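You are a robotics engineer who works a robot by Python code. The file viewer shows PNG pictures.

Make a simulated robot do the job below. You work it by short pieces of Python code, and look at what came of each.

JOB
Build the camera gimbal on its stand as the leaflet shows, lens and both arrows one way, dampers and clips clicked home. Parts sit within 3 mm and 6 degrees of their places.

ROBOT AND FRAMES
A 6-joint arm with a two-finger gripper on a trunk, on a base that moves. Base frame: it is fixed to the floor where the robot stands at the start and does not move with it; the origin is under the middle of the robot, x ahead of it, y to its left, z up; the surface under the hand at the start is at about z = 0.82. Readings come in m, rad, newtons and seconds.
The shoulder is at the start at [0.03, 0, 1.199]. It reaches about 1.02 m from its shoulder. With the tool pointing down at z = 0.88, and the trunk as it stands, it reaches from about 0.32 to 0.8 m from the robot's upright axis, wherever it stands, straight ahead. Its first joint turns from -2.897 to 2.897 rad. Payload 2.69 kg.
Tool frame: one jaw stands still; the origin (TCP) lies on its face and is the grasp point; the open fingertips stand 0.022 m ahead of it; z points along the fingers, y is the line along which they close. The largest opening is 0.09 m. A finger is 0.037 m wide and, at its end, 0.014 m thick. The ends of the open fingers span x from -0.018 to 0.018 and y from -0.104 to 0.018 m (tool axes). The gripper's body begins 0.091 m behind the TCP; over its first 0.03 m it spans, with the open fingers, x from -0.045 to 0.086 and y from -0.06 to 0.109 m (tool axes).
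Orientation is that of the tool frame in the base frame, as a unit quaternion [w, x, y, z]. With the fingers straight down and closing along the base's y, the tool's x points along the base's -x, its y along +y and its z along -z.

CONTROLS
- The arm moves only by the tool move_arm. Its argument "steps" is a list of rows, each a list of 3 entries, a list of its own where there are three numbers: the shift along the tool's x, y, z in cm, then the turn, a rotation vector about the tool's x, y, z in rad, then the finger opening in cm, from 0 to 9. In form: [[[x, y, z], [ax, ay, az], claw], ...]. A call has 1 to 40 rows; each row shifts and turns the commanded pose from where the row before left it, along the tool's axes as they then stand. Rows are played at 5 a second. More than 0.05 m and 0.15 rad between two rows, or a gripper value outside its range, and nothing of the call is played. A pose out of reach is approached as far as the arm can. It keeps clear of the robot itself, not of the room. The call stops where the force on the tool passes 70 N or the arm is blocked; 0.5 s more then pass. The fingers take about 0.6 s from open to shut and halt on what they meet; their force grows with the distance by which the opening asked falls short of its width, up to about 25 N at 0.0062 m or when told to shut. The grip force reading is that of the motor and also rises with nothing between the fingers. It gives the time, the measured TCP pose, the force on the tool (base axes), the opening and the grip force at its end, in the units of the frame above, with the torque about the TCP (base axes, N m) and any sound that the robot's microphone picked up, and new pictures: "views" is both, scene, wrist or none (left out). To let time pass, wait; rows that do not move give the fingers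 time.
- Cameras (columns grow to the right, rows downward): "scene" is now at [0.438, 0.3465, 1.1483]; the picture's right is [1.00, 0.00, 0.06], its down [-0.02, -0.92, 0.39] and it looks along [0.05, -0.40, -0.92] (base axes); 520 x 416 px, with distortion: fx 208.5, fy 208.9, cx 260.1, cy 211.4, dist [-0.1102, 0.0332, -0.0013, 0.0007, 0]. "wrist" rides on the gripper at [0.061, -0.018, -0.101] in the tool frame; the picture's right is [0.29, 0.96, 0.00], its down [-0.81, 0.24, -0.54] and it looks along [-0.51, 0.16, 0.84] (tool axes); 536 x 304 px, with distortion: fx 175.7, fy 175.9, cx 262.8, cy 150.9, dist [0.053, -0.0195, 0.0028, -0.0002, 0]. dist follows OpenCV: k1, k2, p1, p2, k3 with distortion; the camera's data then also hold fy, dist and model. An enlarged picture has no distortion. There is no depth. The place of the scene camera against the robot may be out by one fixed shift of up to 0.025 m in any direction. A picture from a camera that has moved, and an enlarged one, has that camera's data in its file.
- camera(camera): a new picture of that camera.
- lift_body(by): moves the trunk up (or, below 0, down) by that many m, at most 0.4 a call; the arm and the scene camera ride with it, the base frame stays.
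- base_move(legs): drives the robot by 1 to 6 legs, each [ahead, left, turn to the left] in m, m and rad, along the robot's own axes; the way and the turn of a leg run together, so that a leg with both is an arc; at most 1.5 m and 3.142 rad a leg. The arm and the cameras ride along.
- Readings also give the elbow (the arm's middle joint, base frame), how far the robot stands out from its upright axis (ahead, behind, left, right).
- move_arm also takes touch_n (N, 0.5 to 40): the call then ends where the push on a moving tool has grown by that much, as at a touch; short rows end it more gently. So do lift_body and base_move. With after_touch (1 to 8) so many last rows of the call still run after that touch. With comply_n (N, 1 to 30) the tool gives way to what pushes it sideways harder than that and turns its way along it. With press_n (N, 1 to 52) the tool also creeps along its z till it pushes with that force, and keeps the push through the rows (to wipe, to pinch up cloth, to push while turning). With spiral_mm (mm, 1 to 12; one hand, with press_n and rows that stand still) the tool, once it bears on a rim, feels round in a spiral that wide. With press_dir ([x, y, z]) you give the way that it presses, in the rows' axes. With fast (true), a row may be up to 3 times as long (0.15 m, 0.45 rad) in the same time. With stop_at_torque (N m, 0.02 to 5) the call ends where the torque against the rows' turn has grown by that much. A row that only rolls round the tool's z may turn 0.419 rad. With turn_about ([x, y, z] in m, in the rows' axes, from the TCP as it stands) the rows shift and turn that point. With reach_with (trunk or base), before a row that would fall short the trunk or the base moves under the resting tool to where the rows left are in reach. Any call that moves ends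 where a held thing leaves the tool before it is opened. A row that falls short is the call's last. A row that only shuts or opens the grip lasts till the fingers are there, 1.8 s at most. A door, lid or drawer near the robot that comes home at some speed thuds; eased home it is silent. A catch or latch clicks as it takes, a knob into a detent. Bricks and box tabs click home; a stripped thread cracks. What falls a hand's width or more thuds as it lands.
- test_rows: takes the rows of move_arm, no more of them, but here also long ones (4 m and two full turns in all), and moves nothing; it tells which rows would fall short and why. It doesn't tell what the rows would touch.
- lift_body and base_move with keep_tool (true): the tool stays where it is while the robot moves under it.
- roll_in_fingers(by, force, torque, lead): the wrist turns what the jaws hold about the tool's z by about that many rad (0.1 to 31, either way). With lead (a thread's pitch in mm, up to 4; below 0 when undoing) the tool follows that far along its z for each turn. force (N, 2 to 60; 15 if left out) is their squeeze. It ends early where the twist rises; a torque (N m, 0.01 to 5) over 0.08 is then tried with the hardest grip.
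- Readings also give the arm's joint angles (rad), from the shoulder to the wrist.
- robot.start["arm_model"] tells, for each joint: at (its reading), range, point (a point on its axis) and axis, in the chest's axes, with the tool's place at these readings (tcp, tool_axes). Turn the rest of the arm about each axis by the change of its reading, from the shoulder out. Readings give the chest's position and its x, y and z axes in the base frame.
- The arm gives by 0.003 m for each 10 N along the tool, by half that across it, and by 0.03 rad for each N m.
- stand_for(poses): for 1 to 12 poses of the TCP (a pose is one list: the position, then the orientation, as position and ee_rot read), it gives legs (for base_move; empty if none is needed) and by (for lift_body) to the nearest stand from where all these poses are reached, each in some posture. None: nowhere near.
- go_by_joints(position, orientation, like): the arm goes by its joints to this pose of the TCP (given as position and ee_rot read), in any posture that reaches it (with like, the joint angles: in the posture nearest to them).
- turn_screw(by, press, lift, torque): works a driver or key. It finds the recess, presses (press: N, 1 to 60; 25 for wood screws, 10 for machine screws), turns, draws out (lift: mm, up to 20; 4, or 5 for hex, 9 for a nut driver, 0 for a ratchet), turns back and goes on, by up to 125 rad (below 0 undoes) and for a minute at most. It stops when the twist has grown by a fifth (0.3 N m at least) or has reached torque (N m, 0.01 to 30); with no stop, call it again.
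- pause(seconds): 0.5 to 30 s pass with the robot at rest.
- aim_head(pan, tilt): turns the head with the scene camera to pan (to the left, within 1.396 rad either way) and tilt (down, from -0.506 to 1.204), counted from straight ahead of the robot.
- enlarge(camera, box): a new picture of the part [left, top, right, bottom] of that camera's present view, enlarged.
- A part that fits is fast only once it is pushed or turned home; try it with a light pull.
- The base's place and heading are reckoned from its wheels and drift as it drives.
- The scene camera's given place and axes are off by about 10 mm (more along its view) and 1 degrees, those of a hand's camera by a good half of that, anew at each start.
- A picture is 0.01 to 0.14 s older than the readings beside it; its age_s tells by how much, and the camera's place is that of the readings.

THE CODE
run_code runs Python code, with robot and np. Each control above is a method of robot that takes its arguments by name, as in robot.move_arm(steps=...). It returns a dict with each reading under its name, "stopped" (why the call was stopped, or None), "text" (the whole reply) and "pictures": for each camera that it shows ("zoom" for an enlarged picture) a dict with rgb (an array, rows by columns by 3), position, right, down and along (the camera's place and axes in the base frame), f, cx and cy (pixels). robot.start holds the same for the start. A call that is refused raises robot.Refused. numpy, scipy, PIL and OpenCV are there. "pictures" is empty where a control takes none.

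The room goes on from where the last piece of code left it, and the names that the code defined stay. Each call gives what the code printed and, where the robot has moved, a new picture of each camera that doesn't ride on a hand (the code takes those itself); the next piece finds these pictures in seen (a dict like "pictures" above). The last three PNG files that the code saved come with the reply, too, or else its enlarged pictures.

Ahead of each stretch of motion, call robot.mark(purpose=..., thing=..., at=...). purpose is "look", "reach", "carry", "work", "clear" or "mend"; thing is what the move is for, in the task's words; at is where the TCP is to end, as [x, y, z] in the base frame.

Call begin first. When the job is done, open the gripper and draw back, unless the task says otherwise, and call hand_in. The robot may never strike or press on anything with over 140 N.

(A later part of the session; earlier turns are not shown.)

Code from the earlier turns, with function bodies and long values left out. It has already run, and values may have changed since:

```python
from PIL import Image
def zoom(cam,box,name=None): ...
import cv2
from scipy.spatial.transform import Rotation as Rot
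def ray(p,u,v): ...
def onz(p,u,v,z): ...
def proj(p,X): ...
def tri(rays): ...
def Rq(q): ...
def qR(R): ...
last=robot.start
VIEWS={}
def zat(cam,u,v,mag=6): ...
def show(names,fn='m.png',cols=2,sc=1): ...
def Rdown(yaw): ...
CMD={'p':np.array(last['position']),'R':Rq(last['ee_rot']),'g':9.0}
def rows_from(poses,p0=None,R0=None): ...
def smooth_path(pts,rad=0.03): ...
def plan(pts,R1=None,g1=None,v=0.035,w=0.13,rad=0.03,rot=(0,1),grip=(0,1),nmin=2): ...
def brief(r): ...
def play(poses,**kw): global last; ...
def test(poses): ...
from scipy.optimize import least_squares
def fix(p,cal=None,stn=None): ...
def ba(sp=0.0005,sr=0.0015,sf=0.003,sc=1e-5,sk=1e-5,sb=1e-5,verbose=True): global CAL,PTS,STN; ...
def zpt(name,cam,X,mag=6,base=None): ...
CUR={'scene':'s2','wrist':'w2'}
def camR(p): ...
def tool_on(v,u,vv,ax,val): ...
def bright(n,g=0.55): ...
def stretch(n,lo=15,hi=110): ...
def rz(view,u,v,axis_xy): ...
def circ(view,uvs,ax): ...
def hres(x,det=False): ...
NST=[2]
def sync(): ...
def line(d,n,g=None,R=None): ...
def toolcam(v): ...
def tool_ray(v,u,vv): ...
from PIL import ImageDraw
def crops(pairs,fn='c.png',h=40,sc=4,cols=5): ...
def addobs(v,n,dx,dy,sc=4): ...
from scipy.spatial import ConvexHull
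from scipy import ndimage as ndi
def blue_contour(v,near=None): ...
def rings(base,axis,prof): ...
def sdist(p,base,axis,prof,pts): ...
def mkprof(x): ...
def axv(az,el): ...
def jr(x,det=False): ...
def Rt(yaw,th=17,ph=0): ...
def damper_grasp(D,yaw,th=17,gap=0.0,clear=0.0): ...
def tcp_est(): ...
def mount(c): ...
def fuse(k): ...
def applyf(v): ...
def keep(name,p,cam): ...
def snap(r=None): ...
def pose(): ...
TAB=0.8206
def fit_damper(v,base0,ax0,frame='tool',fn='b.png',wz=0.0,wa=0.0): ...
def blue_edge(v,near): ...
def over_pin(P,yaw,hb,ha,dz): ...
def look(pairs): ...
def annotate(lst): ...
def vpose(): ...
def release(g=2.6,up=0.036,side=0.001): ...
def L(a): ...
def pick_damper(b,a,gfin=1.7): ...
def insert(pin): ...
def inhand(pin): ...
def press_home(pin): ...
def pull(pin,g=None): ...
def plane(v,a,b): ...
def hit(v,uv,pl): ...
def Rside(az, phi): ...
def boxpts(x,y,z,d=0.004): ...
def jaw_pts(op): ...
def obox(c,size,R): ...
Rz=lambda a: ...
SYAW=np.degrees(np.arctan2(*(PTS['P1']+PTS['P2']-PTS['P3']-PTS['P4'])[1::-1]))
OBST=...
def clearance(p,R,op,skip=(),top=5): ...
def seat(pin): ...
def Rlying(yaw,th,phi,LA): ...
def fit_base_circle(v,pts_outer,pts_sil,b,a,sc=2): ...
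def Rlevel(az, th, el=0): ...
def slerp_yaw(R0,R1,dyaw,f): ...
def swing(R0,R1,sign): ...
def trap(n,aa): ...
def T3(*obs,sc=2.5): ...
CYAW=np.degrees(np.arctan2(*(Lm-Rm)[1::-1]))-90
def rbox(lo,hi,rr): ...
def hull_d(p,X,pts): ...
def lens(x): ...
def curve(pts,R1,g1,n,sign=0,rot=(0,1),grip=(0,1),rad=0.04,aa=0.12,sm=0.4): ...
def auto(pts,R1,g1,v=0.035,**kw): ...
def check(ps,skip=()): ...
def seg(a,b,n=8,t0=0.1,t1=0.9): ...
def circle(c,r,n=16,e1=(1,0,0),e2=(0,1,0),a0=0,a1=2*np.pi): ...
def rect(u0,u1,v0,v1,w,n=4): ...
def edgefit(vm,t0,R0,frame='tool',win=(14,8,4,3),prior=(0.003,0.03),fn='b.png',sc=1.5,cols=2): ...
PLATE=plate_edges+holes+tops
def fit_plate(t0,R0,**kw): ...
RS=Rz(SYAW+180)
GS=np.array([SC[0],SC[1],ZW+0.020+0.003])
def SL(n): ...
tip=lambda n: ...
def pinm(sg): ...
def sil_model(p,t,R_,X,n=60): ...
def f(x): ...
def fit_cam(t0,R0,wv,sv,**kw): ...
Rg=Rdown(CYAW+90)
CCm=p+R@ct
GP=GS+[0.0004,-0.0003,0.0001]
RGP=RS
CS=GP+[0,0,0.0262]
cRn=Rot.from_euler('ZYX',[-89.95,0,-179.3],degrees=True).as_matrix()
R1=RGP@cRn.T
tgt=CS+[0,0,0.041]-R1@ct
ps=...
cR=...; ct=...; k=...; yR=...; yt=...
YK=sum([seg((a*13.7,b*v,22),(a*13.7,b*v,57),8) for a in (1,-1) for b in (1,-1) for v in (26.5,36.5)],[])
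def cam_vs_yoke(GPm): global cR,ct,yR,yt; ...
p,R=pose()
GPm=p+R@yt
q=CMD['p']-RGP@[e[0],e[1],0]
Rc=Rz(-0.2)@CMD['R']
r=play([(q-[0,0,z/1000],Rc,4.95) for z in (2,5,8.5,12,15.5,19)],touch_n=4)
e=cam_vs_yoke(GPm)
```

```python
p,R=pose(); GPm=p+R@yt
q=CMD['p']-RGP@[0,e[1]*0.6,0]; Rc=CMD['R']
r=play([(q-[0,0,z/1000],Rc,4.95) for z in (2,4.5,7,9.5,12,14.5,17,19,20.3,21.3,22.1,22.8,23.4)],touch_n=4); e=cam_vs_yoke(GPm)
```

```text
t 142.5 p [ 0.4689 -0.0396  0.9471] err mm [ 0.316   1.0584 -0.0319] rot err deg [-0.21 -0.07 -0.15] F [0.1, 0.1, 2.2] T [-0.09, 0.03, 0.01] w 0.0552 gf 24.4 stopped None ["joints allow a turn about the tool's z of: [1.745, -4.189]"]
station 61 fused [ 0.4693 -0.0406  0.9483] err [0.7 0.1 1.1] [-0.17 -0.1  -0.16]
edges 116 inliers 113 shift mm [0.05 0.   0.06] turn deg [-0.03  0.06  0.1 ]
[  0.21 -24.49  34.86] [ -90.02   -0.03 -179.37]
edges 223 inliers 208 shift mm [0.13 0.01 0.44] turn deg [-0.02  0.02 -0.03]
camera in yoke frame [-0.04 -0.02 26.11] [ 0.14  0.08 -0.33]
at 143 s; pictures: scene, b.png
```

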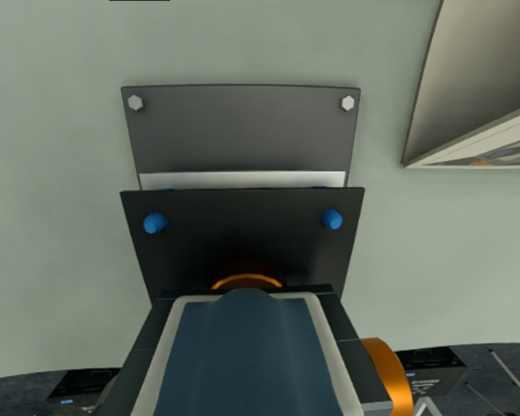

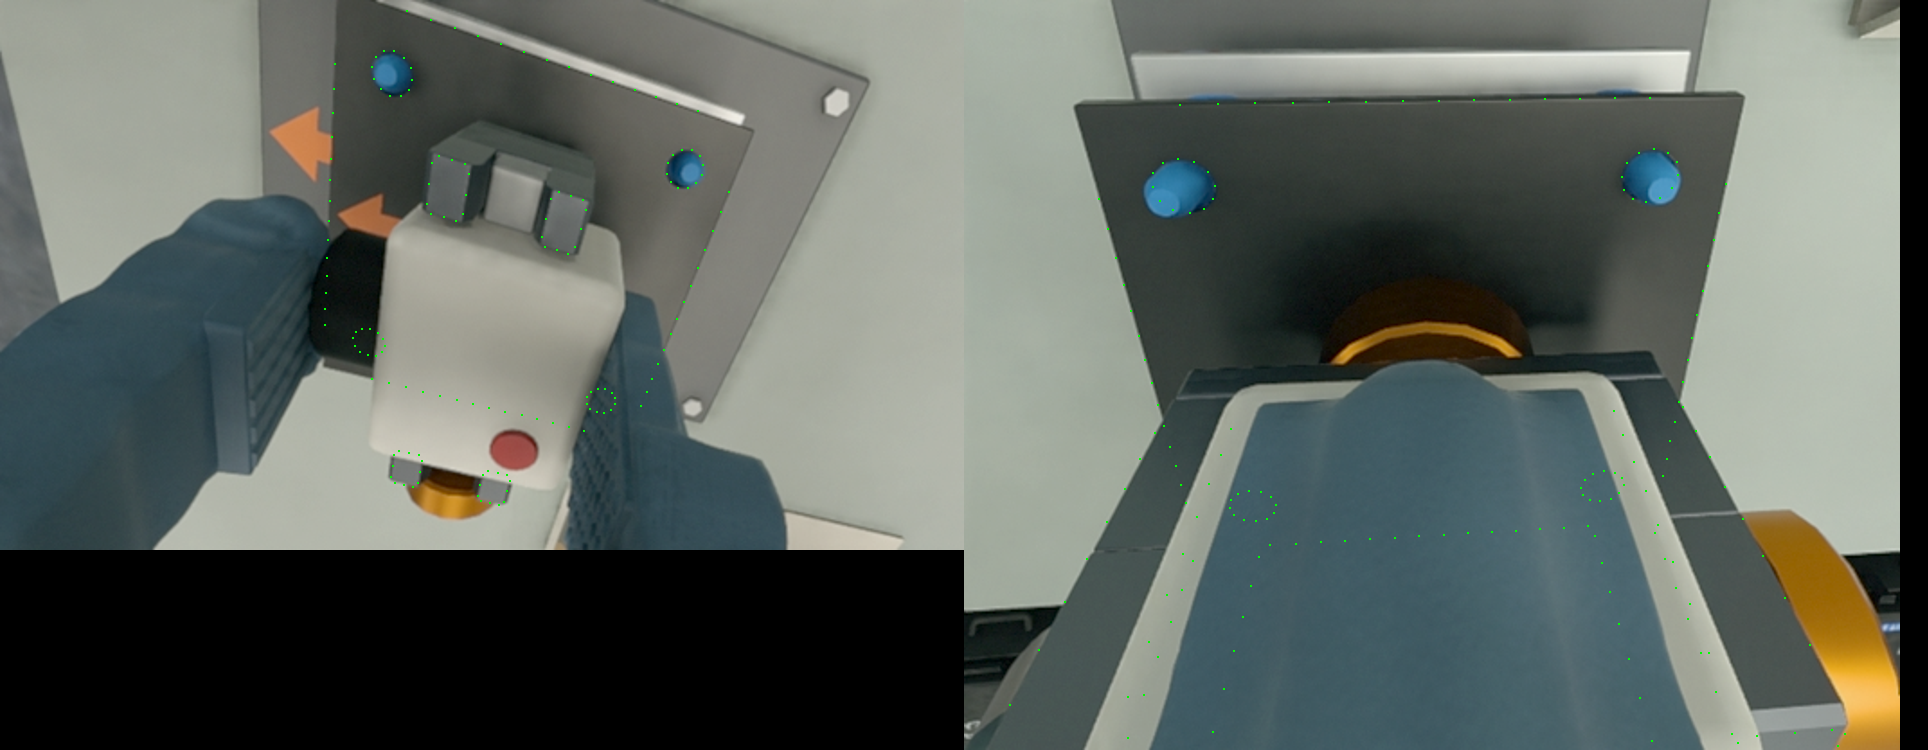

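```python
def red_edge(v,near=None,step=2):
    a=VIEWS[v]['rgb'].astype(float); s=(a[...,0]-a[...,1])/(a[...,0]+a[...,1]+6)
    m=ndi.binary_fill_holes(ndi.binary_closing(ndi.binary_opening(s>0.22,iterations=1),iterations=2)).astype(np.uint8)
    cs,_=cv2.findContours(m,cv2.RETR_EXTERNAL,cv2.CHAIN_APPROX_NONE)
    c=(max(cs,key=cv2.contourArea) if near is None else max(cs,key=lambda c: cv2.pointPolygonTest(c,(float(near[0]),float(near[1])),True)))[:,0,:].astype(float)
    cs_=ndi.gaussian_filter1d(c,2,axis=0,mode='wrap'); t=np.roll(cs_,-1,0)-np.roll(cs_,1,0); n=np.c_[t[:,1],-t[:,0]]; n/=np.linalg.norm(n,axis=1)[:,None]+1e-9
    if np.mean(np.sum(n*(cs_-cs_.mean(0)),1))<0: n=-n
    out=[]; ts=np.arange(-3,4.01,0.25); H,W=s.shape
    for q,nn in zip(cs_[::step],n[::step]):
        if min(q[0],q[1],W-q[0],H-q[1])<5: continue
        P=q+ts[:,None]*nn; r=ndi.map_coordinates(a[...,1],[P[:,1],P[:,0]],order=1); rr=ndi.map_coordinates(a[...,0],[P[-4:,1],P[-4:,0]],order=1).mean(); bb=ndi.map_coordinates(a[...,2],[P[-4:,1],P[-4:,0]],order=1).mean()
        lo,hi=r[:4].mean(),r[-4:].mean()
        if hi>lo+12 and (bb-rr)/(bb+rr+6)<0.12:
            i=np.argmax(r>(lo+hi)/2); out.append(q+nn*(ts[i]-0.125)+0.5)
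    return np.array(out)
def clip_parts(x):
    Lh,Th,H,hb_,lt,lb,ct_,cb,cz,ch=x
    body=rbox([-Lh,-Th,hb_],[Lh,Th,H],0.8)
    def prism(prof): return np.array([(u,v,w) for u,w in prof for v in (-Th,Th)])/1000
    legs=[prism([(s*Lh,0),(s*Lh,hb_+1),(s*lt,hb_+1),(s*lt,ch),(s*lb,0)]) for s in (1,-1)]
    tab=prism([(s*u,w) for s in (1,-1) for u,w in ((ct_,hb_+1),(ct_,cz+ch),(cb,cz))])
    return [body]+legs+[tab]
def clip_d(p,t,R_,parts,pts): return np.min([hull_d(p,X@R_.T+t,pts) for X in parts],0)
V1=['s0_c1','w6_c1','w26_c1','w19_c1']; V2=['s2_c2','w26_c2','w2_c2','w0_c2','s0_c2']
E={v:red_edge(v,step=3) for v in V1+V2}
def f(x):
    parts=clip_parts(x[:10]); r=[]
    for i,v in enumerate(V1+V2):
        y=x[10:14] if v in V1 else x[14:18]
        r.append(clip_d(fix(v),y[:3]/1000,Rz(y[3]),parts,E[v]+x[18+2*i:20+2*i]))
    return np.concatenate(r+[x[18:]/1.5*3])
c1=onz(fix('s0_c1'),262,218,0.842); c2=onz(fix('s0_c2'),270,220,0.842); print(c1,c2)
x0=np.r_[18,5,22,10,14.5,16,4.8,4,1.5,3,c1[:2]*1000,TAB*1000,42,c2[:2]*1000,TAB*1000,68,np.zeros(18)+.01]
s=least_squares(f,x0,loss='soft_l1',max_nfev=60); print(s.x.round(2),np.std(s.fun))
CLP=s.x[:10].copy(); C1=(s.x[10:13]/1000,s.x[13]); C2=(s.x[14:17]/1000,s.x[17]); CPARTS=clip_parts(CLP)
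```

```text
[0.3111 0.2406 0.842 ] [0.7408 0.0932 0.842 ]
[ 17.68   4.77  17.15   7.66  14.62  15.81   4.75   3.8    0.02   3.88
 308.31 237.59 820.12  35.03 745.72  88.4  820.3   70.77   0.34  -0.16
  -0.32  -1.17   0.86  -1.83   0.2    0.4   -1.06   1.27  -0.03  -0.77
  -1.01  -0.46   0.21  -0.25   0.48  -0.27] 1.3853951796537625
at 143 s; pictures: none, as the robot has not moved
```

```python
def edge_u(v,row,u0,u1):
    a=VIEWS[v]['rgb'].astype(float)[row-1:row+2,u0:u1].mean(0); g=np.linalg.norm(np.diff(a,axis=0),axis=1); i=g.argmax(); w=g[max(i-1,0):i+2]; return u0+(np.arange(max(i-1,0),i+2)[:len(w)]@w)/w.sum()+1
for v,rows,(u0,u1) in [('s58_g',(185,220,260,300,350,400),(335,375))]:
    for row in rows:
        u=edge_u(v,row,u0,u1); print(row,round(u,1),[(tool_on(v,u,row+.5,1,y)*1000).round(1).tolist() for y in (0.001,0.006,0.010)])
Rc=CMD['R']; q=CMD['p']+[0,0,0.0008]; y=Rc[:,1]
ps=[(q,Rc,5.7),(q,Rc,6.4),(q+y*0.002+[0,0,0.001],Rc,6.4)]+[(q+y*0.003+[0,0,z],Rc,6.4) for z in (0.008,0.024,0.04)]
robot.mark(purpose='clear',thing='camera',at=L(ps[-1][0])); p,R=pose(); CSm=p+R@ct; GPm=p+R@yt
r=play(ps); k=snap(); p,R=pose()
zpt(f'w{k}_g','wrist',GP+[0,0,0.035],2.0); zpt(f's{k}_g','scene',GP+[0,0,0.03],1.9)
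c_,cR_=fit_cam(R.T@(CSm-p),R.T@RGP,f'w{k}_g',f's{k}_g',fn='c.png',prior=(0.002,0.03))
t_,R_=edgefit({f'w{k}_g':PLATE,f's{k}_g':PLATE},R.T@(GPm-p),R.T@RGP,win=(6,4,3,2),fn=None); print('camera in yoke',(R_.T@(c_-t_)*1000).round(2),np.degrees(Rot.from_matrix(R_.T@cR_).as_rotvec()).round(2))
OBST['cambody']=obox(CS+RGP@[-0.0029,0,0.0198],[0.0419,0.05,0.0395],RGP); OBST['lens']=obox(CS+RGP@[0.025,0,0.0195],[0.015,0.027,0.027],RGP)
OBST['c1']=obox(C1[0]+[0,0,0.009],[0.0354,0.0096,0.0175],Rz(C1[1])); OBST['c2']=obox(C2[0]+[0,0,0.009],[0.0354,0.0096,0.0175],Rz(C2[1]))
sync()
R1=Rdown(C2[1]-90); g=C2[0]-R1@[-0.011,-0.0205,0.0235]; hov=g+[0,0,0.03]
ps=auto([CMD['p']+[0.012,0.005,0.015],hov+[-0.02,-0.01,0.06],hov],R1,4.4,rot=(0.1,0.8),grip=(0.15,0.7))
if check(ps):
    robot.mark(purpose='reach',thing='clip',at=L(g)); r=play(ps); k=snap(); show([f'w{k}'],'a.png',sc=2)
```

```text
185 352.9 [[-15.5, 1.0, 24.3], [-15.8, 6.0, 20.5], [-16.0, 10.0, 17.4]]
220 353.9 [[-15.8, 1.0, 19.3], [-16.1, 6.0, 15.9], [-16.3, 10.0, 13.1]]
260 352.8 [[-15.8, 1.0, 14.4], [-16.1, 6.0, 11.4], [-16.3, 10.0, 9.0]]
300 351.4 [[-15.8, 1.0, 10.1], [-16.1, 6.0, 7.5], [-16.3, 10.0, 5.4]]
350 349.8 [[-15.8, 1.0, 5.7], [-16.1, 6.0, 3.4], [-16.3, 10.0, 1.6]]
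400 347.2 [[-15.7, 1.0, 1.8], [-16.0, 6.0, -0.1], [-16.2, 10.0, -1.6]]
t 144.3 p [ 0.4721 -0.0402  0.9878] err mm [ 0.5549 -0.0227 -0.132 ] rot err deg [ 0.03  0.03 -0.31] F [0.1, -0.7, 0.4] T [0.01, -0.02, 0.0] w 0.0641 gf 0.0 stopped None ["joints allow a turn about the tool's z of: [1.745, -4.189]"]
station 62 fused [ 0.4722 -0.0402  0.988 ] err [ 0.7 -0.   0.1] [-0.02  0.03 -0.23]
edges 137 inliers 133 shift mm [-0.27 -0.56 -0.1 ] turn deg [-0.14 -0.3   0.09]
[ -0.57 -27.93  74.55] [ -90.28   -0.17 -179.02]
edges 237 inliers 227 shift mm [-0.3  -0.13 -0.1 ] turn deg [ 0.   -0.09 -0.16]
camera in yoke [ 0.4  -0.01 26.11] [ 0.21  0.14 -0.26]
15 every row is in reach [(19.7, 'finger', 'cambody'), (34.0, 'jaw', 'cambody'), (27.2, 'jaw', 'cambody'), (20.3, 'jaw', 'cambody'), (29.9, 'jaw', 'cambody'), (51.2, 'jaw', 'cambody'), (78.9, 'jaw', 'cambody'), (103.7, 'jaw', 'gplate'), (110.7, 'finger', 'table'), (94.8, 'finger', 'c2'), (82.7, 'finger', 'c2'), (65.6, 'finger', 'c2'), (41.9, 'finger', 'c2'), (20.9, 'finger', 'c2'), (14.0, 'finger', 'c2')]
t 148.4 p [0.7414 0.1124 0.8754] err mm [-0.6908  1.0237  1.6018] rot err deg [0.13 0.09 0.12] F [-0.3, -0.2, -0.7] T [-0.01, -0.03, -0.03] w 0.0445 gf 0.1 stopped None ["joints allow a turn about the tool's z of: [2.443, -3.491]"]
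station 63 fused [0.7415 0.1123 0.875 ] err [-0.5  1.   1.2] [0.17 0.13 0.22]
at 148 s; pictures: scene, c.png, a.png
```

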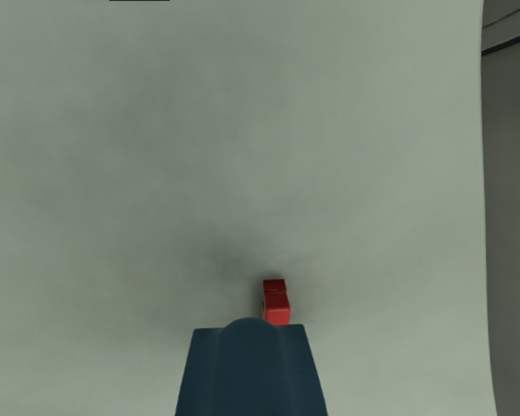

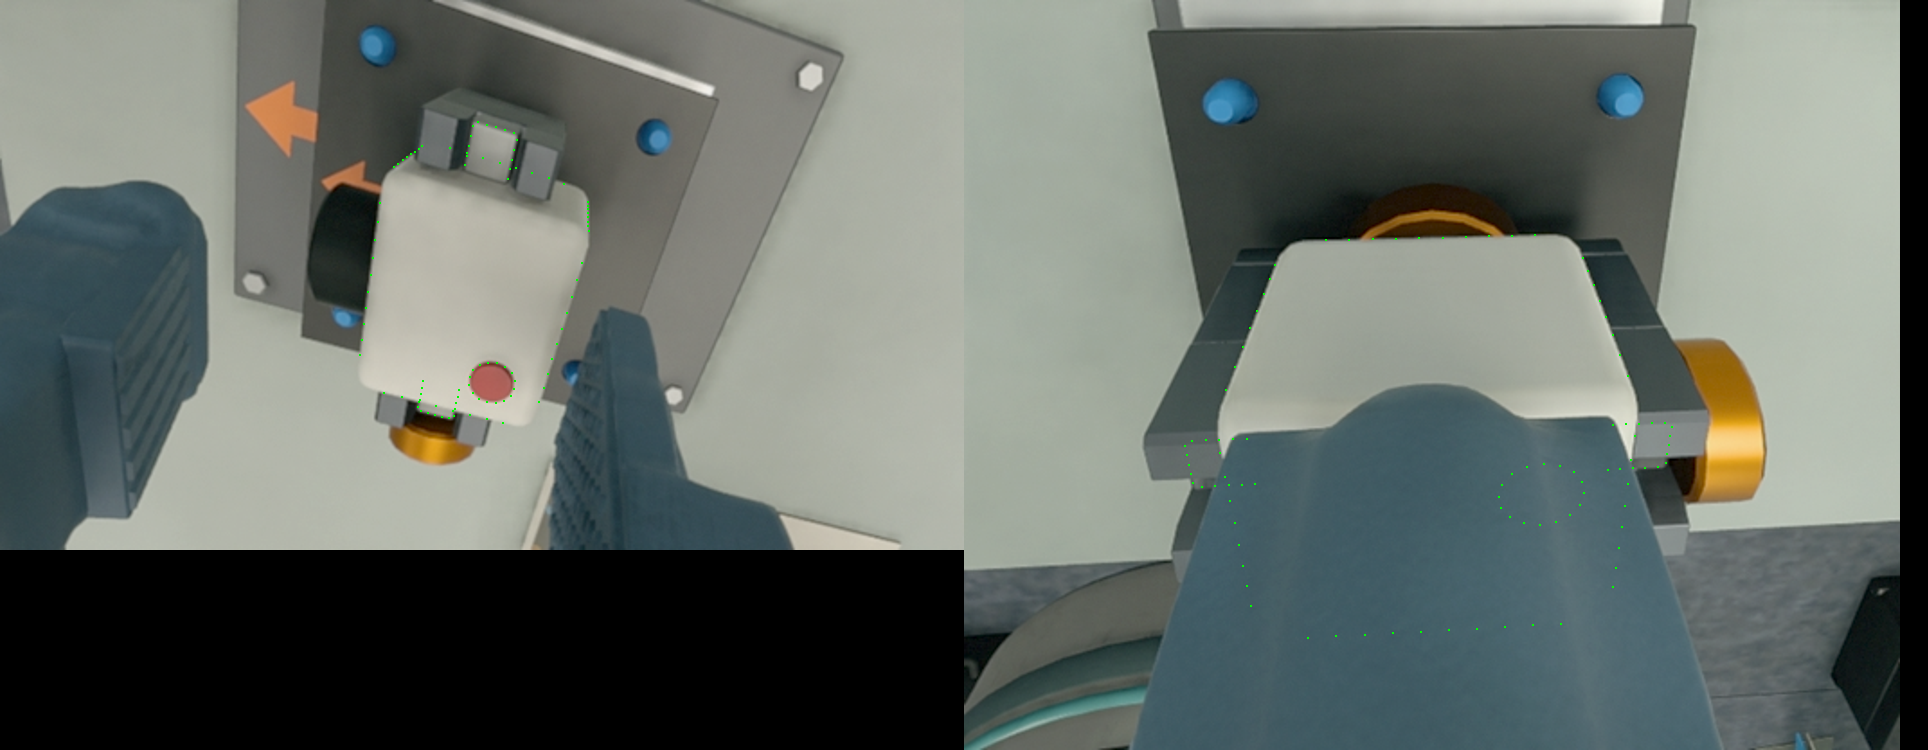

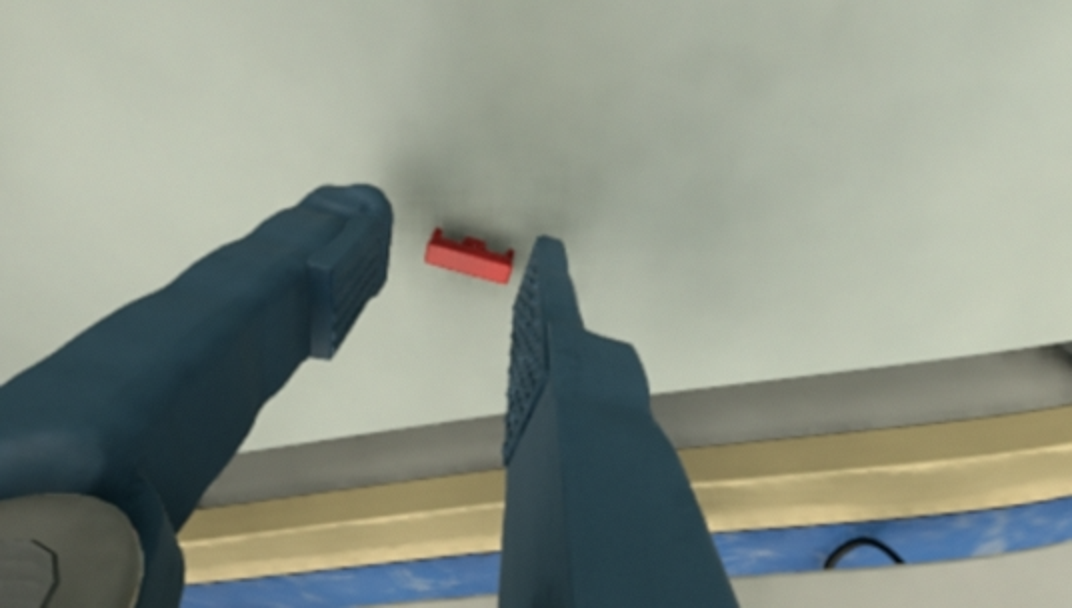

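```python
def fit_clip(t0,R0,prior=(0.002,0.02),mag=5,fn='b.png',cams='ws'):
    k=NST[0]; E={}
    for c in cams:
        cam='wrist' if c=='w' else 'scene'; uv=proj(toolcam(CUR[cam]),t0+R0@[0,0,0.009]); v=f'{c}{k}_c'; keep(v,zat(cam,*uv,mag),cam)
        try:
            e=red_edge(v,proj(toolcam(v),t0+R0@[0,0,0.012]))
            if len(e)>8: E[v]=e
        except Exception: pass
    TCs={v:toolcam(v) for v in E}
    def un(x): 
        Q=Rot.from_rotvec(x[3:]/50).as_matrix()@R0; return t0+x[:3]/1000+(R0-Q)@[0,0,0.009],Q
    def f(x): return np.concatenate([clip_d(TCs[v],*un(x),CPARTS,E[v])*(1 if v[0]=='w' else 0.4)/2 for v in E]+[x[:3]/1000/prior[0],x[3:]/50/prior[1]])
    s=least_squares(f,np.zeros(6)+1e-3,loss='soft_l1',f_scale=0.5); t,Q=un(s.x)
    print({v:len(e) for v,e in E.items()},'clip',(t*1000).round(2),np.degrees(Rot.from_matrix(Q).as_euler('ZYX')).round(2),'rms',(np.std(s.fun)*2).round(2))
    if fn:
        out=[]
        for c in cams:
            v=f'{c}{k}_c'; im=Image.fromarray(bright(v,0.65)); im=im.resize((int(im.width*1.8),int(im.height*1.8)),Image.BICUBIC); dr=ImageDraw.Draw(im)
            for X in CPARTS:
                P=proj(toolcam(v),X@Q.T+t)*1.8; P=P[ConvexHull(P).vertices]; dr.line([tuple(q) for q in np.vstack([P,P[:1]])],fill=(0,255,0))
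            out.append(np.array(im))
        show(out,fn)
    return t,Q
p,R=pose(); kt,kR=fit_clip(R.T@(C2[0]-p),R.T@Rz(C2[1]),prior=(0.002,0.01),fn='a.png')
def go_clip(kt,kR,xc):
    p,R=pose(); sync(); K=p+R@kt; ax=R@kR[:,0]; Rg=Rdown(np.degrees(np.arctan2(ax[1],ax[0]))-90)
    q=K-Rg@[xc,-0.0195,0.0250]
    play(plan([q+Rg[:,1]*0.001+[0,0,0.016],q],Rg,4.2,v=0.012,rad=0.008)); snap(); p,R=pose()
    return fit_clip(R.T@(K-p),kR,prior=(0.002,0.01))
kt,kR=go_clip(kt,kR,-0.0107)
```

```text
{'w63_c': 243, 's63_c': 193} clip [-11.48 -20.99  54.68] [ 90.33  -0.06 179.77] rms 2.9
t 149.6 p [0.7398 0.1106 0.8441] err mm [-1.9967 -0.2583 -1.1599] rot err deg [ 0.07 -0.25 -0.11] F [0.2, 0.3, -0.3] T [0.04, 0.02, 0.02] w 0.0411 gf 0.1 stopped None ["joints allow a turn about the tool's z of: [2.443, -3.491]"]
station 64 fused [0.7409 0.1106 0.8447] err [-0.9 -0.2 -0.6] [ 0.04 -0.18 -0.09]
{'w64_c': 300} clip [-10.15 -19.94  23.57] [ 90.3   -0.41 179.9 ] rms 0.7
at 150 s; pictures: scene, a.png, b.png
```

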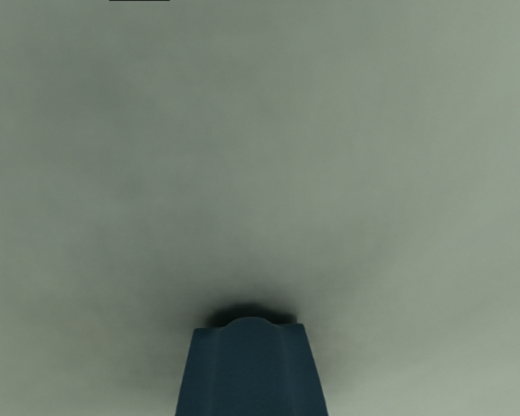

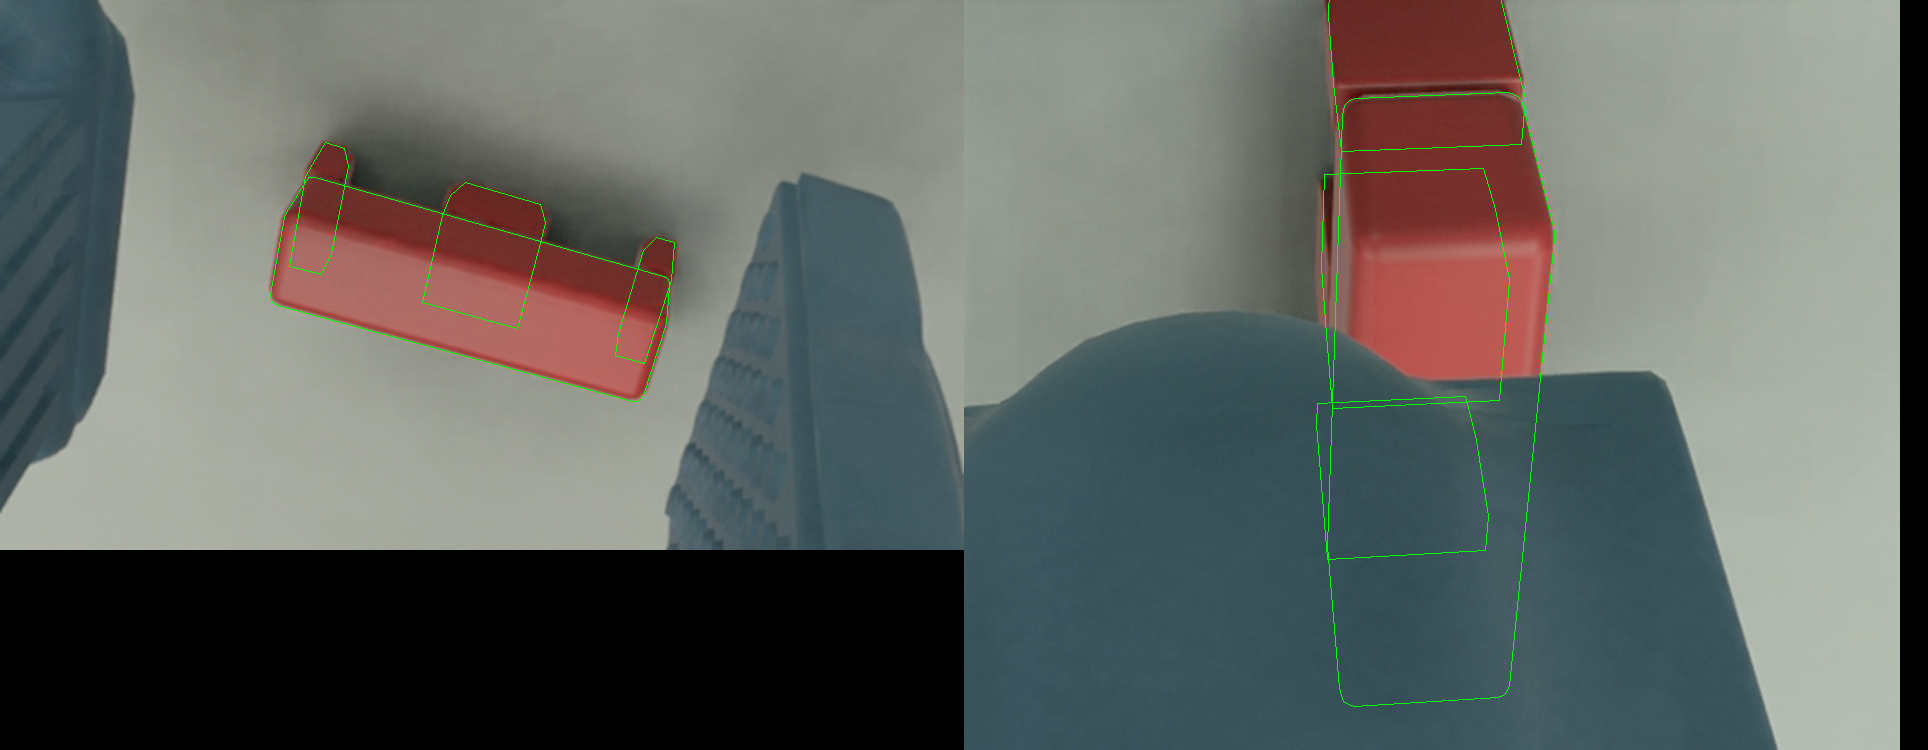

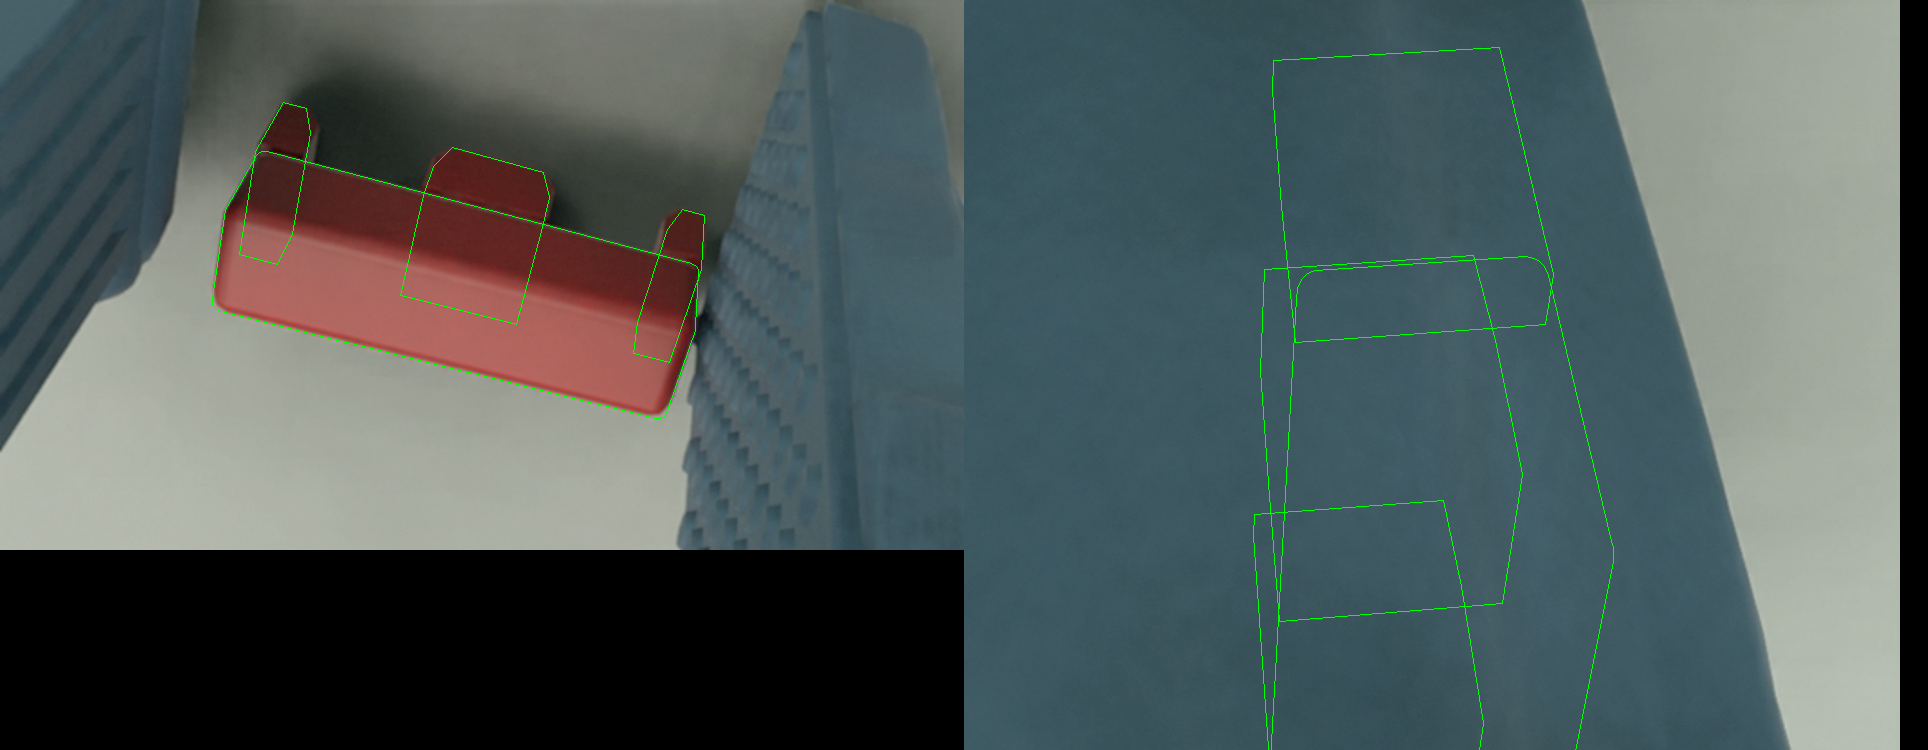

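```python
print(CMD)
print(pose())
print(kt,kR)
print(OBST.keys() if hasattr(OBST,'keys') else OBST)
```

```text
{'p': array([0.7418, 0.1109, 0.8453]), 'R': array([[-0.9436,  0.3312, -0.    ],
       [ 0.3312,  0.9436,  0.    ],
       [ 0.    , -0.    , -1.    ]]), 'g': 4.2}
(array([0.7409, 0.1106, 0.8447]), array([[-0.943 ,  0.3327,  0.0031],
       [ 0.3327,  0.943 ,  0.0006],
       [-0.0027,  0.0016, -1.    ]]))
[-0.0102 -0.0199  0.0236] [[-0.0052  1.      0.0018]
 [ 1.      0.0052  0.0072]
 [ 0.0072  0.0018 -1.    ]]
dict_keys(['table', 'panel', 'sheet', 'sbase', 'white', 'gplate', 'c1', 'c2', 'T2', 'T3', 'T1', 'T4', 'armL', 'armR', 'rest', 'cambody', 'lens'])
at 150 s; pictures: none, as the robot has not moved
```

```python
print(CPARTS)
print(last['position'],last['ee_rot'],last['opening'] if 'opening' in last else last.keys())
kt,kR=fit_clip(kt,kR,prior=(0.002,0.01),cams='w')
show([CUR['wrist'],CUR['scene']],'a.png',sc=1.8)
```

```text
[array([[-0.0173, -0.0044,  0.008 ],
       [-0.0174, -0.0045,  0.0082],
       [-0.0174, -0.0045,  0.0085],
       ...,
       [ 0.0174,  0.0045,  0.0163],
       [ 0.0174,  0.0045,  0.0166],
       [ 0.0173,  0.0044,  0.0168]], shape=(992, 3)), array([[ 0.0177, -0.0048,  0.    ],
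       [ 0.0177,  0.0048,  0.    ],
       [ 0.0177, -0.0048,  0.0087],
       [ 0.0177,  0.0048,  0.0087],
       [ 0.0146, -0.0048,  0.0087],
       [ 0.0146,  0.0048,  0.0087],
       [ 0.0146, -0.0048,  0.0039],
       [ 0.0146,  0.0048,  0.0039],
       [ 0.0158, -0.0048,  0.    ],
       [ 0.0158,  0.0048,  0.    ]]), array([[-0.0177, -0.0048,  0.    ],
       [-0.0177,  0.0048,  0.    ],
       [-0.0177, -0.0048,  0.0087],
       [-0.0177,  0.0048,  0.0087],
       [-0.0146, -0.0048,  0.0087],
       [-0.0146,  0.0048,  0.0087],
       [-0.0146, -0.0048,  0.0039],
       [-0.0146,  0.0048,  0.0039],
       [-0.0158, -0.0048,  0.    ],
       [-0.0158,  0.0048,  0.    ]]), array([[ 0.0047, -0.0048,  0.0087],
       [ 0.0047,  0.0048,  0.0087],
       [ 0.0047, -0.0048,  0.0039],
       [ 0.0047,  0.0048,  0.0039],
       [ 0.0038, -0.0048,  0.    ],
       [ 0.0038,  0.0048,  0.    ],
       [-0.0047, -0.0048,  0.0087],
       [-0.0047,  0.0048,  0.0087],
       [-0.0047, -0.0048,  0.0039],
       [-0.0047,  0.0048,  0.0039],
       [-0.0038, -0.0048,  0.    ],
       [-0.0038,  0.0048,  0.    ]])]
[0.7398, 0.1106, 0.8441] [0.002, 0.169, 0.986, 0.001] dict_keys(['stopped', 'text', 'time', 'position', 'ee_rot', 'force', 'torque', 'gripper_width', 'grip_force', 'joint angles', 'elbow', "joints allow a turn about the tool's z of", 'trunk travel left (down, up)', 'robot x, y, heading', 'stands out', 'chest position', 'chest axes', 'head pan, tilt', 'pictures'])
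{'w64_c': 292} clip [-10.16 -19.95  23.58] [ 90.33  -0.51 179.91] rms 0.66
at 150 s; pictures: b.png, a.png
```

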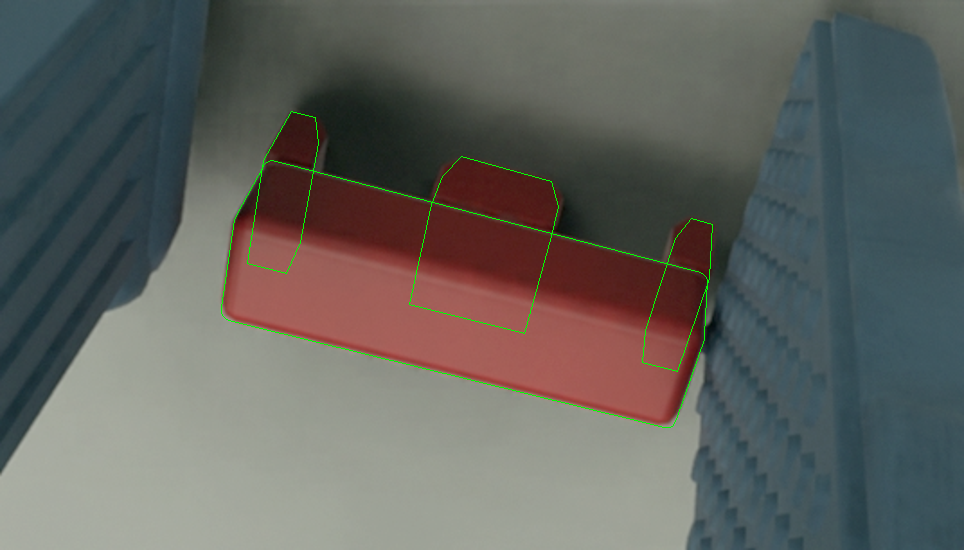

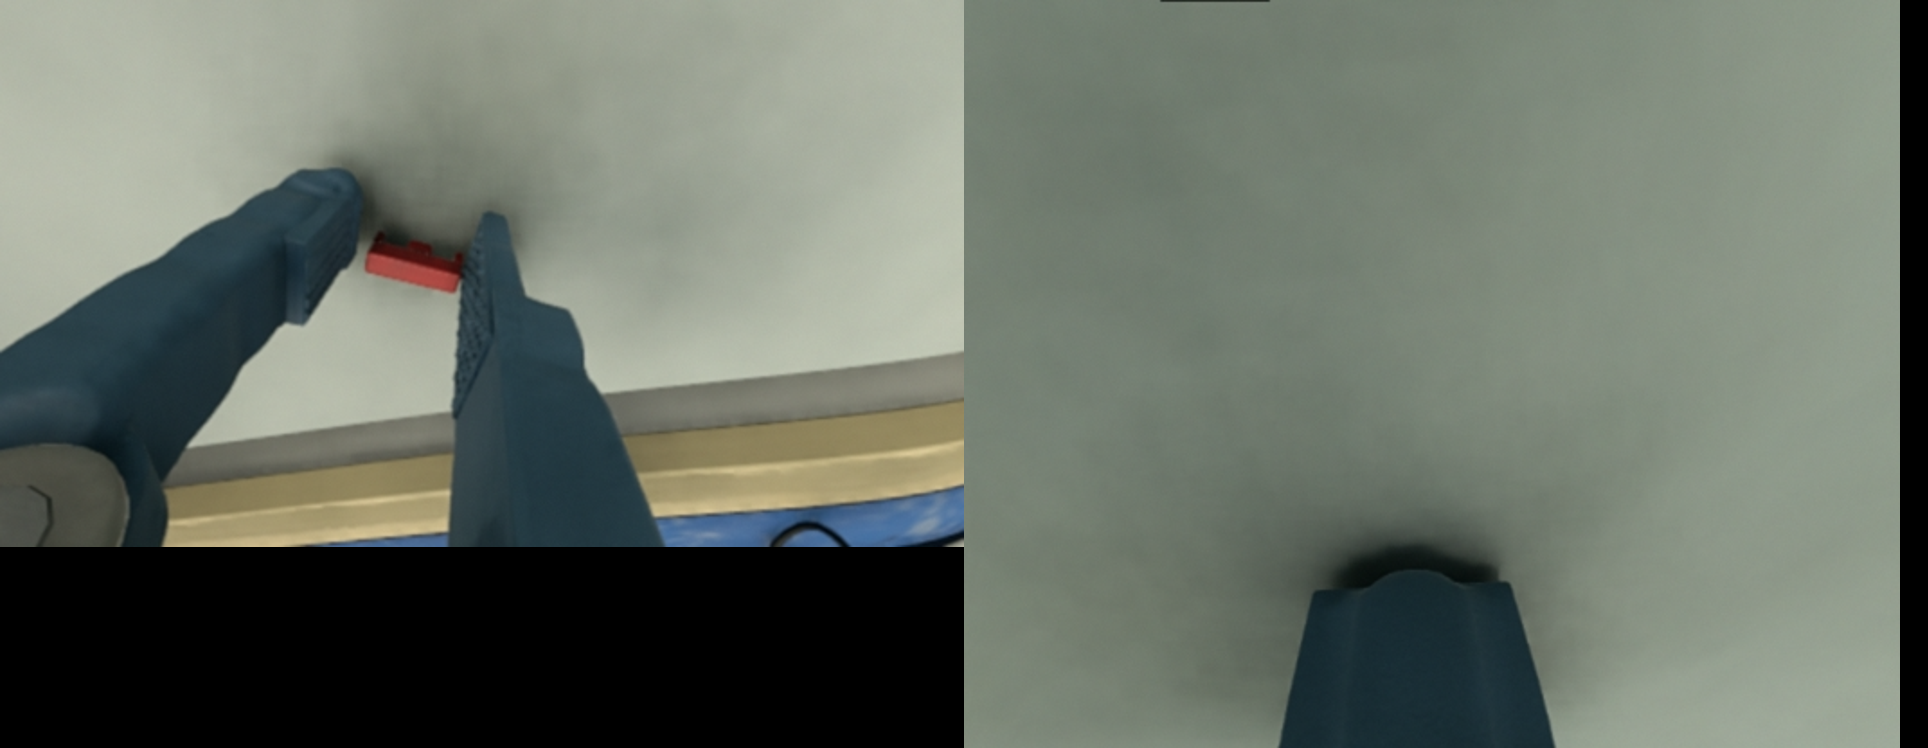

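```python
q=CMD['p']+CMD['R']@np.array([0.0004,-0.0015,0.0009])
robot.mark(purpose='reach',thing='clip',at=L(q))
r=play([(q,CMD['R'],3.8),(q,CMD['R'],3.8),(q,CMD['R'],2.9),(q,CMD['R'],2.9)])
snap(); kt,kR=fit_clip(np.array([-0.0106,-0.018,0.0228]),kR,prior=(0.002,0.02),cams='w')
show([CUR['wrist'],CUR['scene']],'a.png',sc=1.8)
```

```text
t 150.7 p [0.74   0.1093 0.8445] err mm [-0.9225 -0.2755  0.1401] rot err deg [-0.   -0.   -0.24] F [0.3, -0.3, -0.3] T [0.01, 0.03, -0.02] w 0.0349 gf 24.4 stopped None ['mean force: [-0.06, -0.07, 0.47]', "joints allow a turn about the tool's z of: [2.443, -3.491]"]
station 65 fused [0.7406 0.1097 0.8446] err [-0.4  0.1  0.2] [-0.07  0.01 -0.16]
{'w65_c': 225} clip [-10.41 -18.66  23.38] [  90.59   -0.78 -179.67] rms 0.69
at 151 s; pictures: scene, b.png, a.png
```

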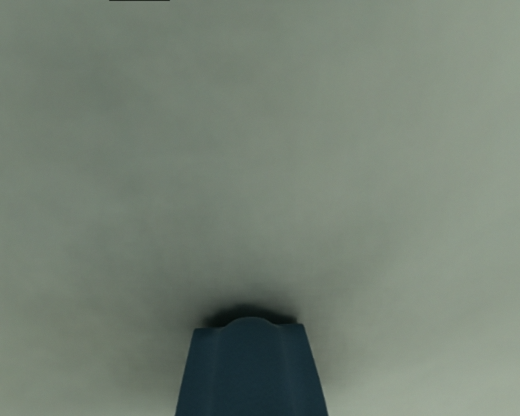

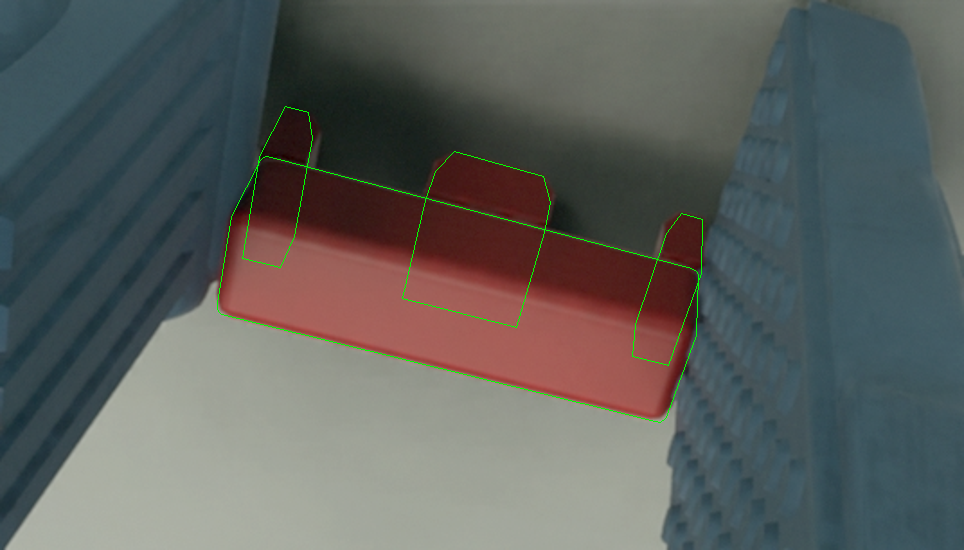

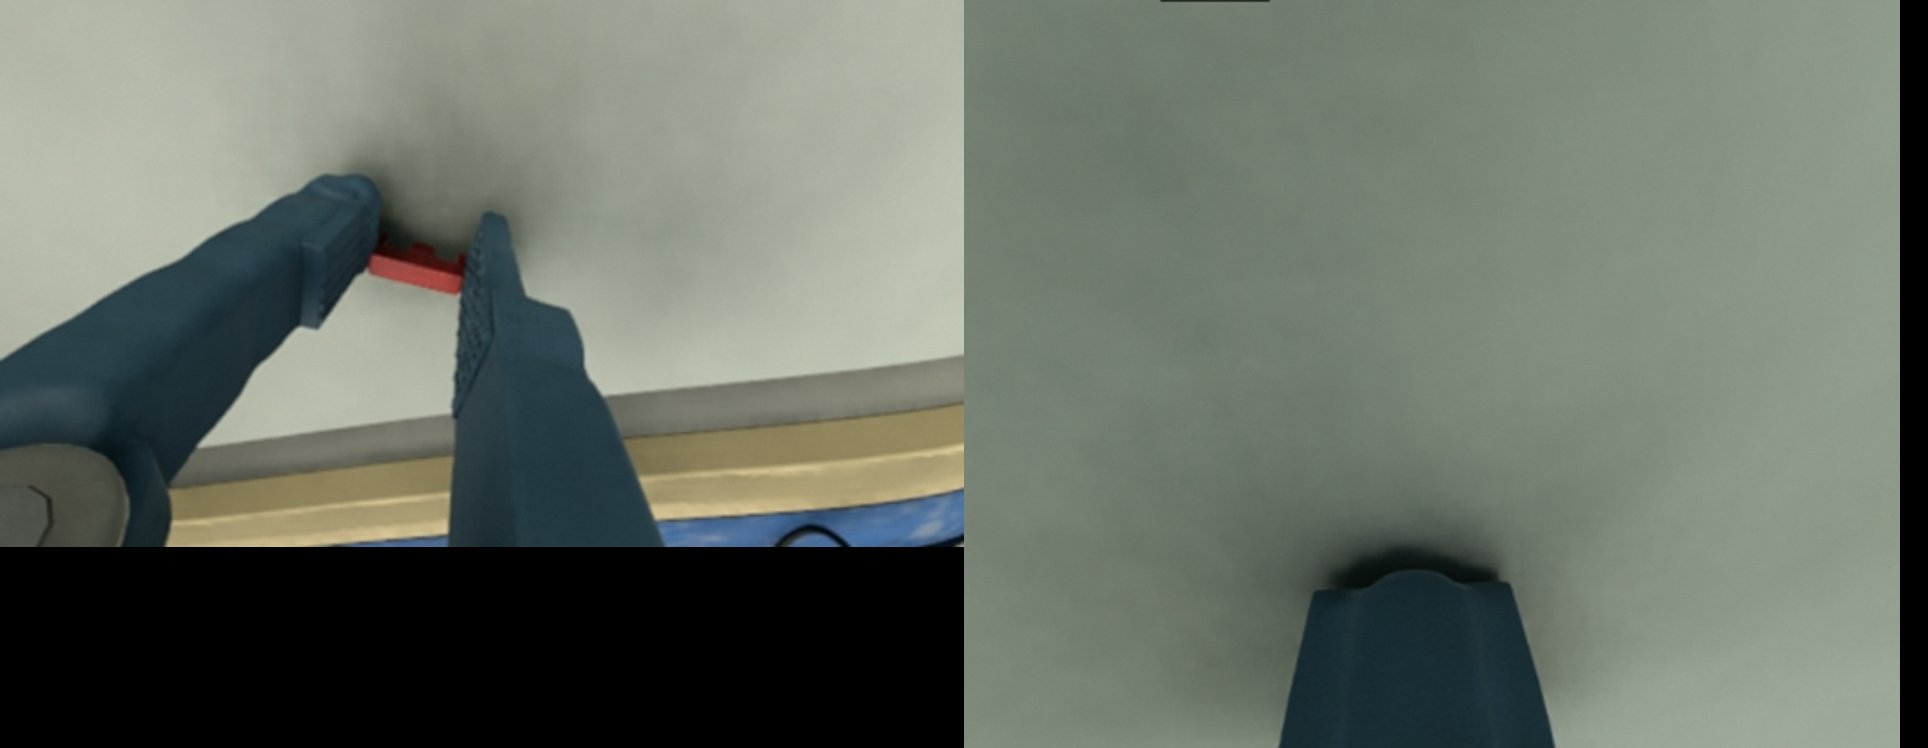

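```python
OBST.pop('c2',None)
Rg=Rdown(SYAW-90)
def tcp_for(v,w,kt,Rg,G=None):
    G=GPm if G is None else G
    return G+RGP@np.array([0,v,w])-Rg@kt
qh=tcp_for(-0.0315,0.0592+0.014,kt,Rg); print(qh,GPm,Rg)
p0=CMD['p']
ps=auto([p0+[0,0,0.05],np.r_[(p0[:2]*0.45+qh[:2]*0.55),qh[2]+0.035],qh+[0,0,0.035],qh],Rg,2.9,v=0.03,rot=(0.1,0.85))
check(ps)
for q,Q,g in ps: print(q.round(4))
```

```text
[0.4566 0.0005 0.9839] [ 0.445  -0.0439  0.8873] [[-0.163   0.9866  0.    ]
 [ 0.9866  0.163   0.    ]
 [ 0.      0.     -1.    ]]
16 every row is in reach [(9.5, 'finger', 'table'), (32.6, 'finger', 'table'), (59.3, 'finger', 'table'), (77.9, 'finger', 'table'), (95.6, 'finger', 'table'), (113.3, 'finger', 'table'), (129.6, 'body', 'panel'), (124.6, 'jaw', 'cambody'), (108.1, 'jaw', 'cambody'), (88.6, 'jaw', 'cambody'), (68.7, 'jaw', 'cambody'), (53.5, 'jaw', 'cambody'), (50.2, 'jaw', 'cambody'), (38.8, 'finger', 'cambody'), (16.6, 'finger', 'cambody'), (9.0, 'finger', 'cambody')]
[0.7409 0.1096 0.8521]
[0.7406 0.1095 0.8752]
[0.7297 0.1053 0.9019]
[0.7081 0.097  0.9205]
[0.6859 0.0885 0.9382]
[0.6637 0.0799 0.9559]
[0.6414 0.0714 0.9736]
[0.6192 0.0629 0.9913]
[0.5958 0.0539 1.0072]
[0.5696 0.0438 1.0165]
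[0.542  0.0333 1.0189]
[0.5143 0.0226 1.0189]
[0.4866 0.012  1.0189]
[0.4602 0.0018 1.0138]
[0.4566 0.0005 0.9916]
[0.4566 0.0005 0.9839]
at 151 s; pictures: scene
```

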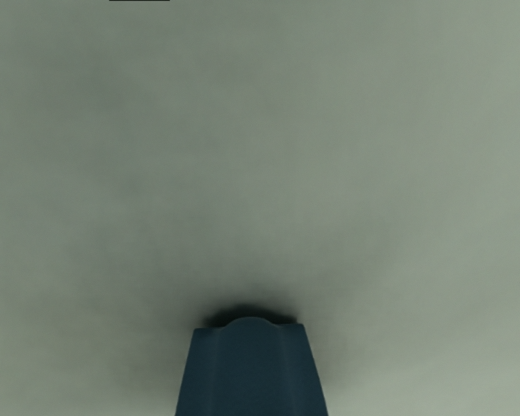

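```python
robot.mark(purpose='carry',thing='clip',at=L(tcp_for(-0.0315,0.0515,kt,Rg)))
ps=auto([p0+[0,0,0.05],np.r_[(p0[:2]*0.45+qh[:2]*0.55),qh[2]+0.035],qh+[0,0,0.035],qh],Rg,2.9,v=0.026,rot=(0.1,0.85))
r=play(ps); snap()
kt,kR=fit_clip(kt,kR,prior=(0.002,0.02),cams='w')
show([CUR['wrist'],CUR['scene']],'a.png',sc=1.8)
```

```text
t 155.1 p [ 0.4561 -0.0005  0.9823] err mm [-0.4845 -0.957  -1.5536] rot err deg [-0.   -0.    0.03] F [0.5, 0.0, 0.0] T [0.0, 0.04, -0.01] w 0.0349 gf 24.4 stopped None ["joints allow a turn about the tool's z of: [1.571, -4.363]"]
station 66 fused [ 0.4562 -0.0004  0.9826] err [-0.4 -0.8 -1.3] [-0.01  0.02  0.  ]
{'w66_c': 299} clip [-10.41 -18.54  23.44] [  90.08   -0.35 -179.67] rms 1.03
at 155 s; pictures: scene, b.png, a.png
```

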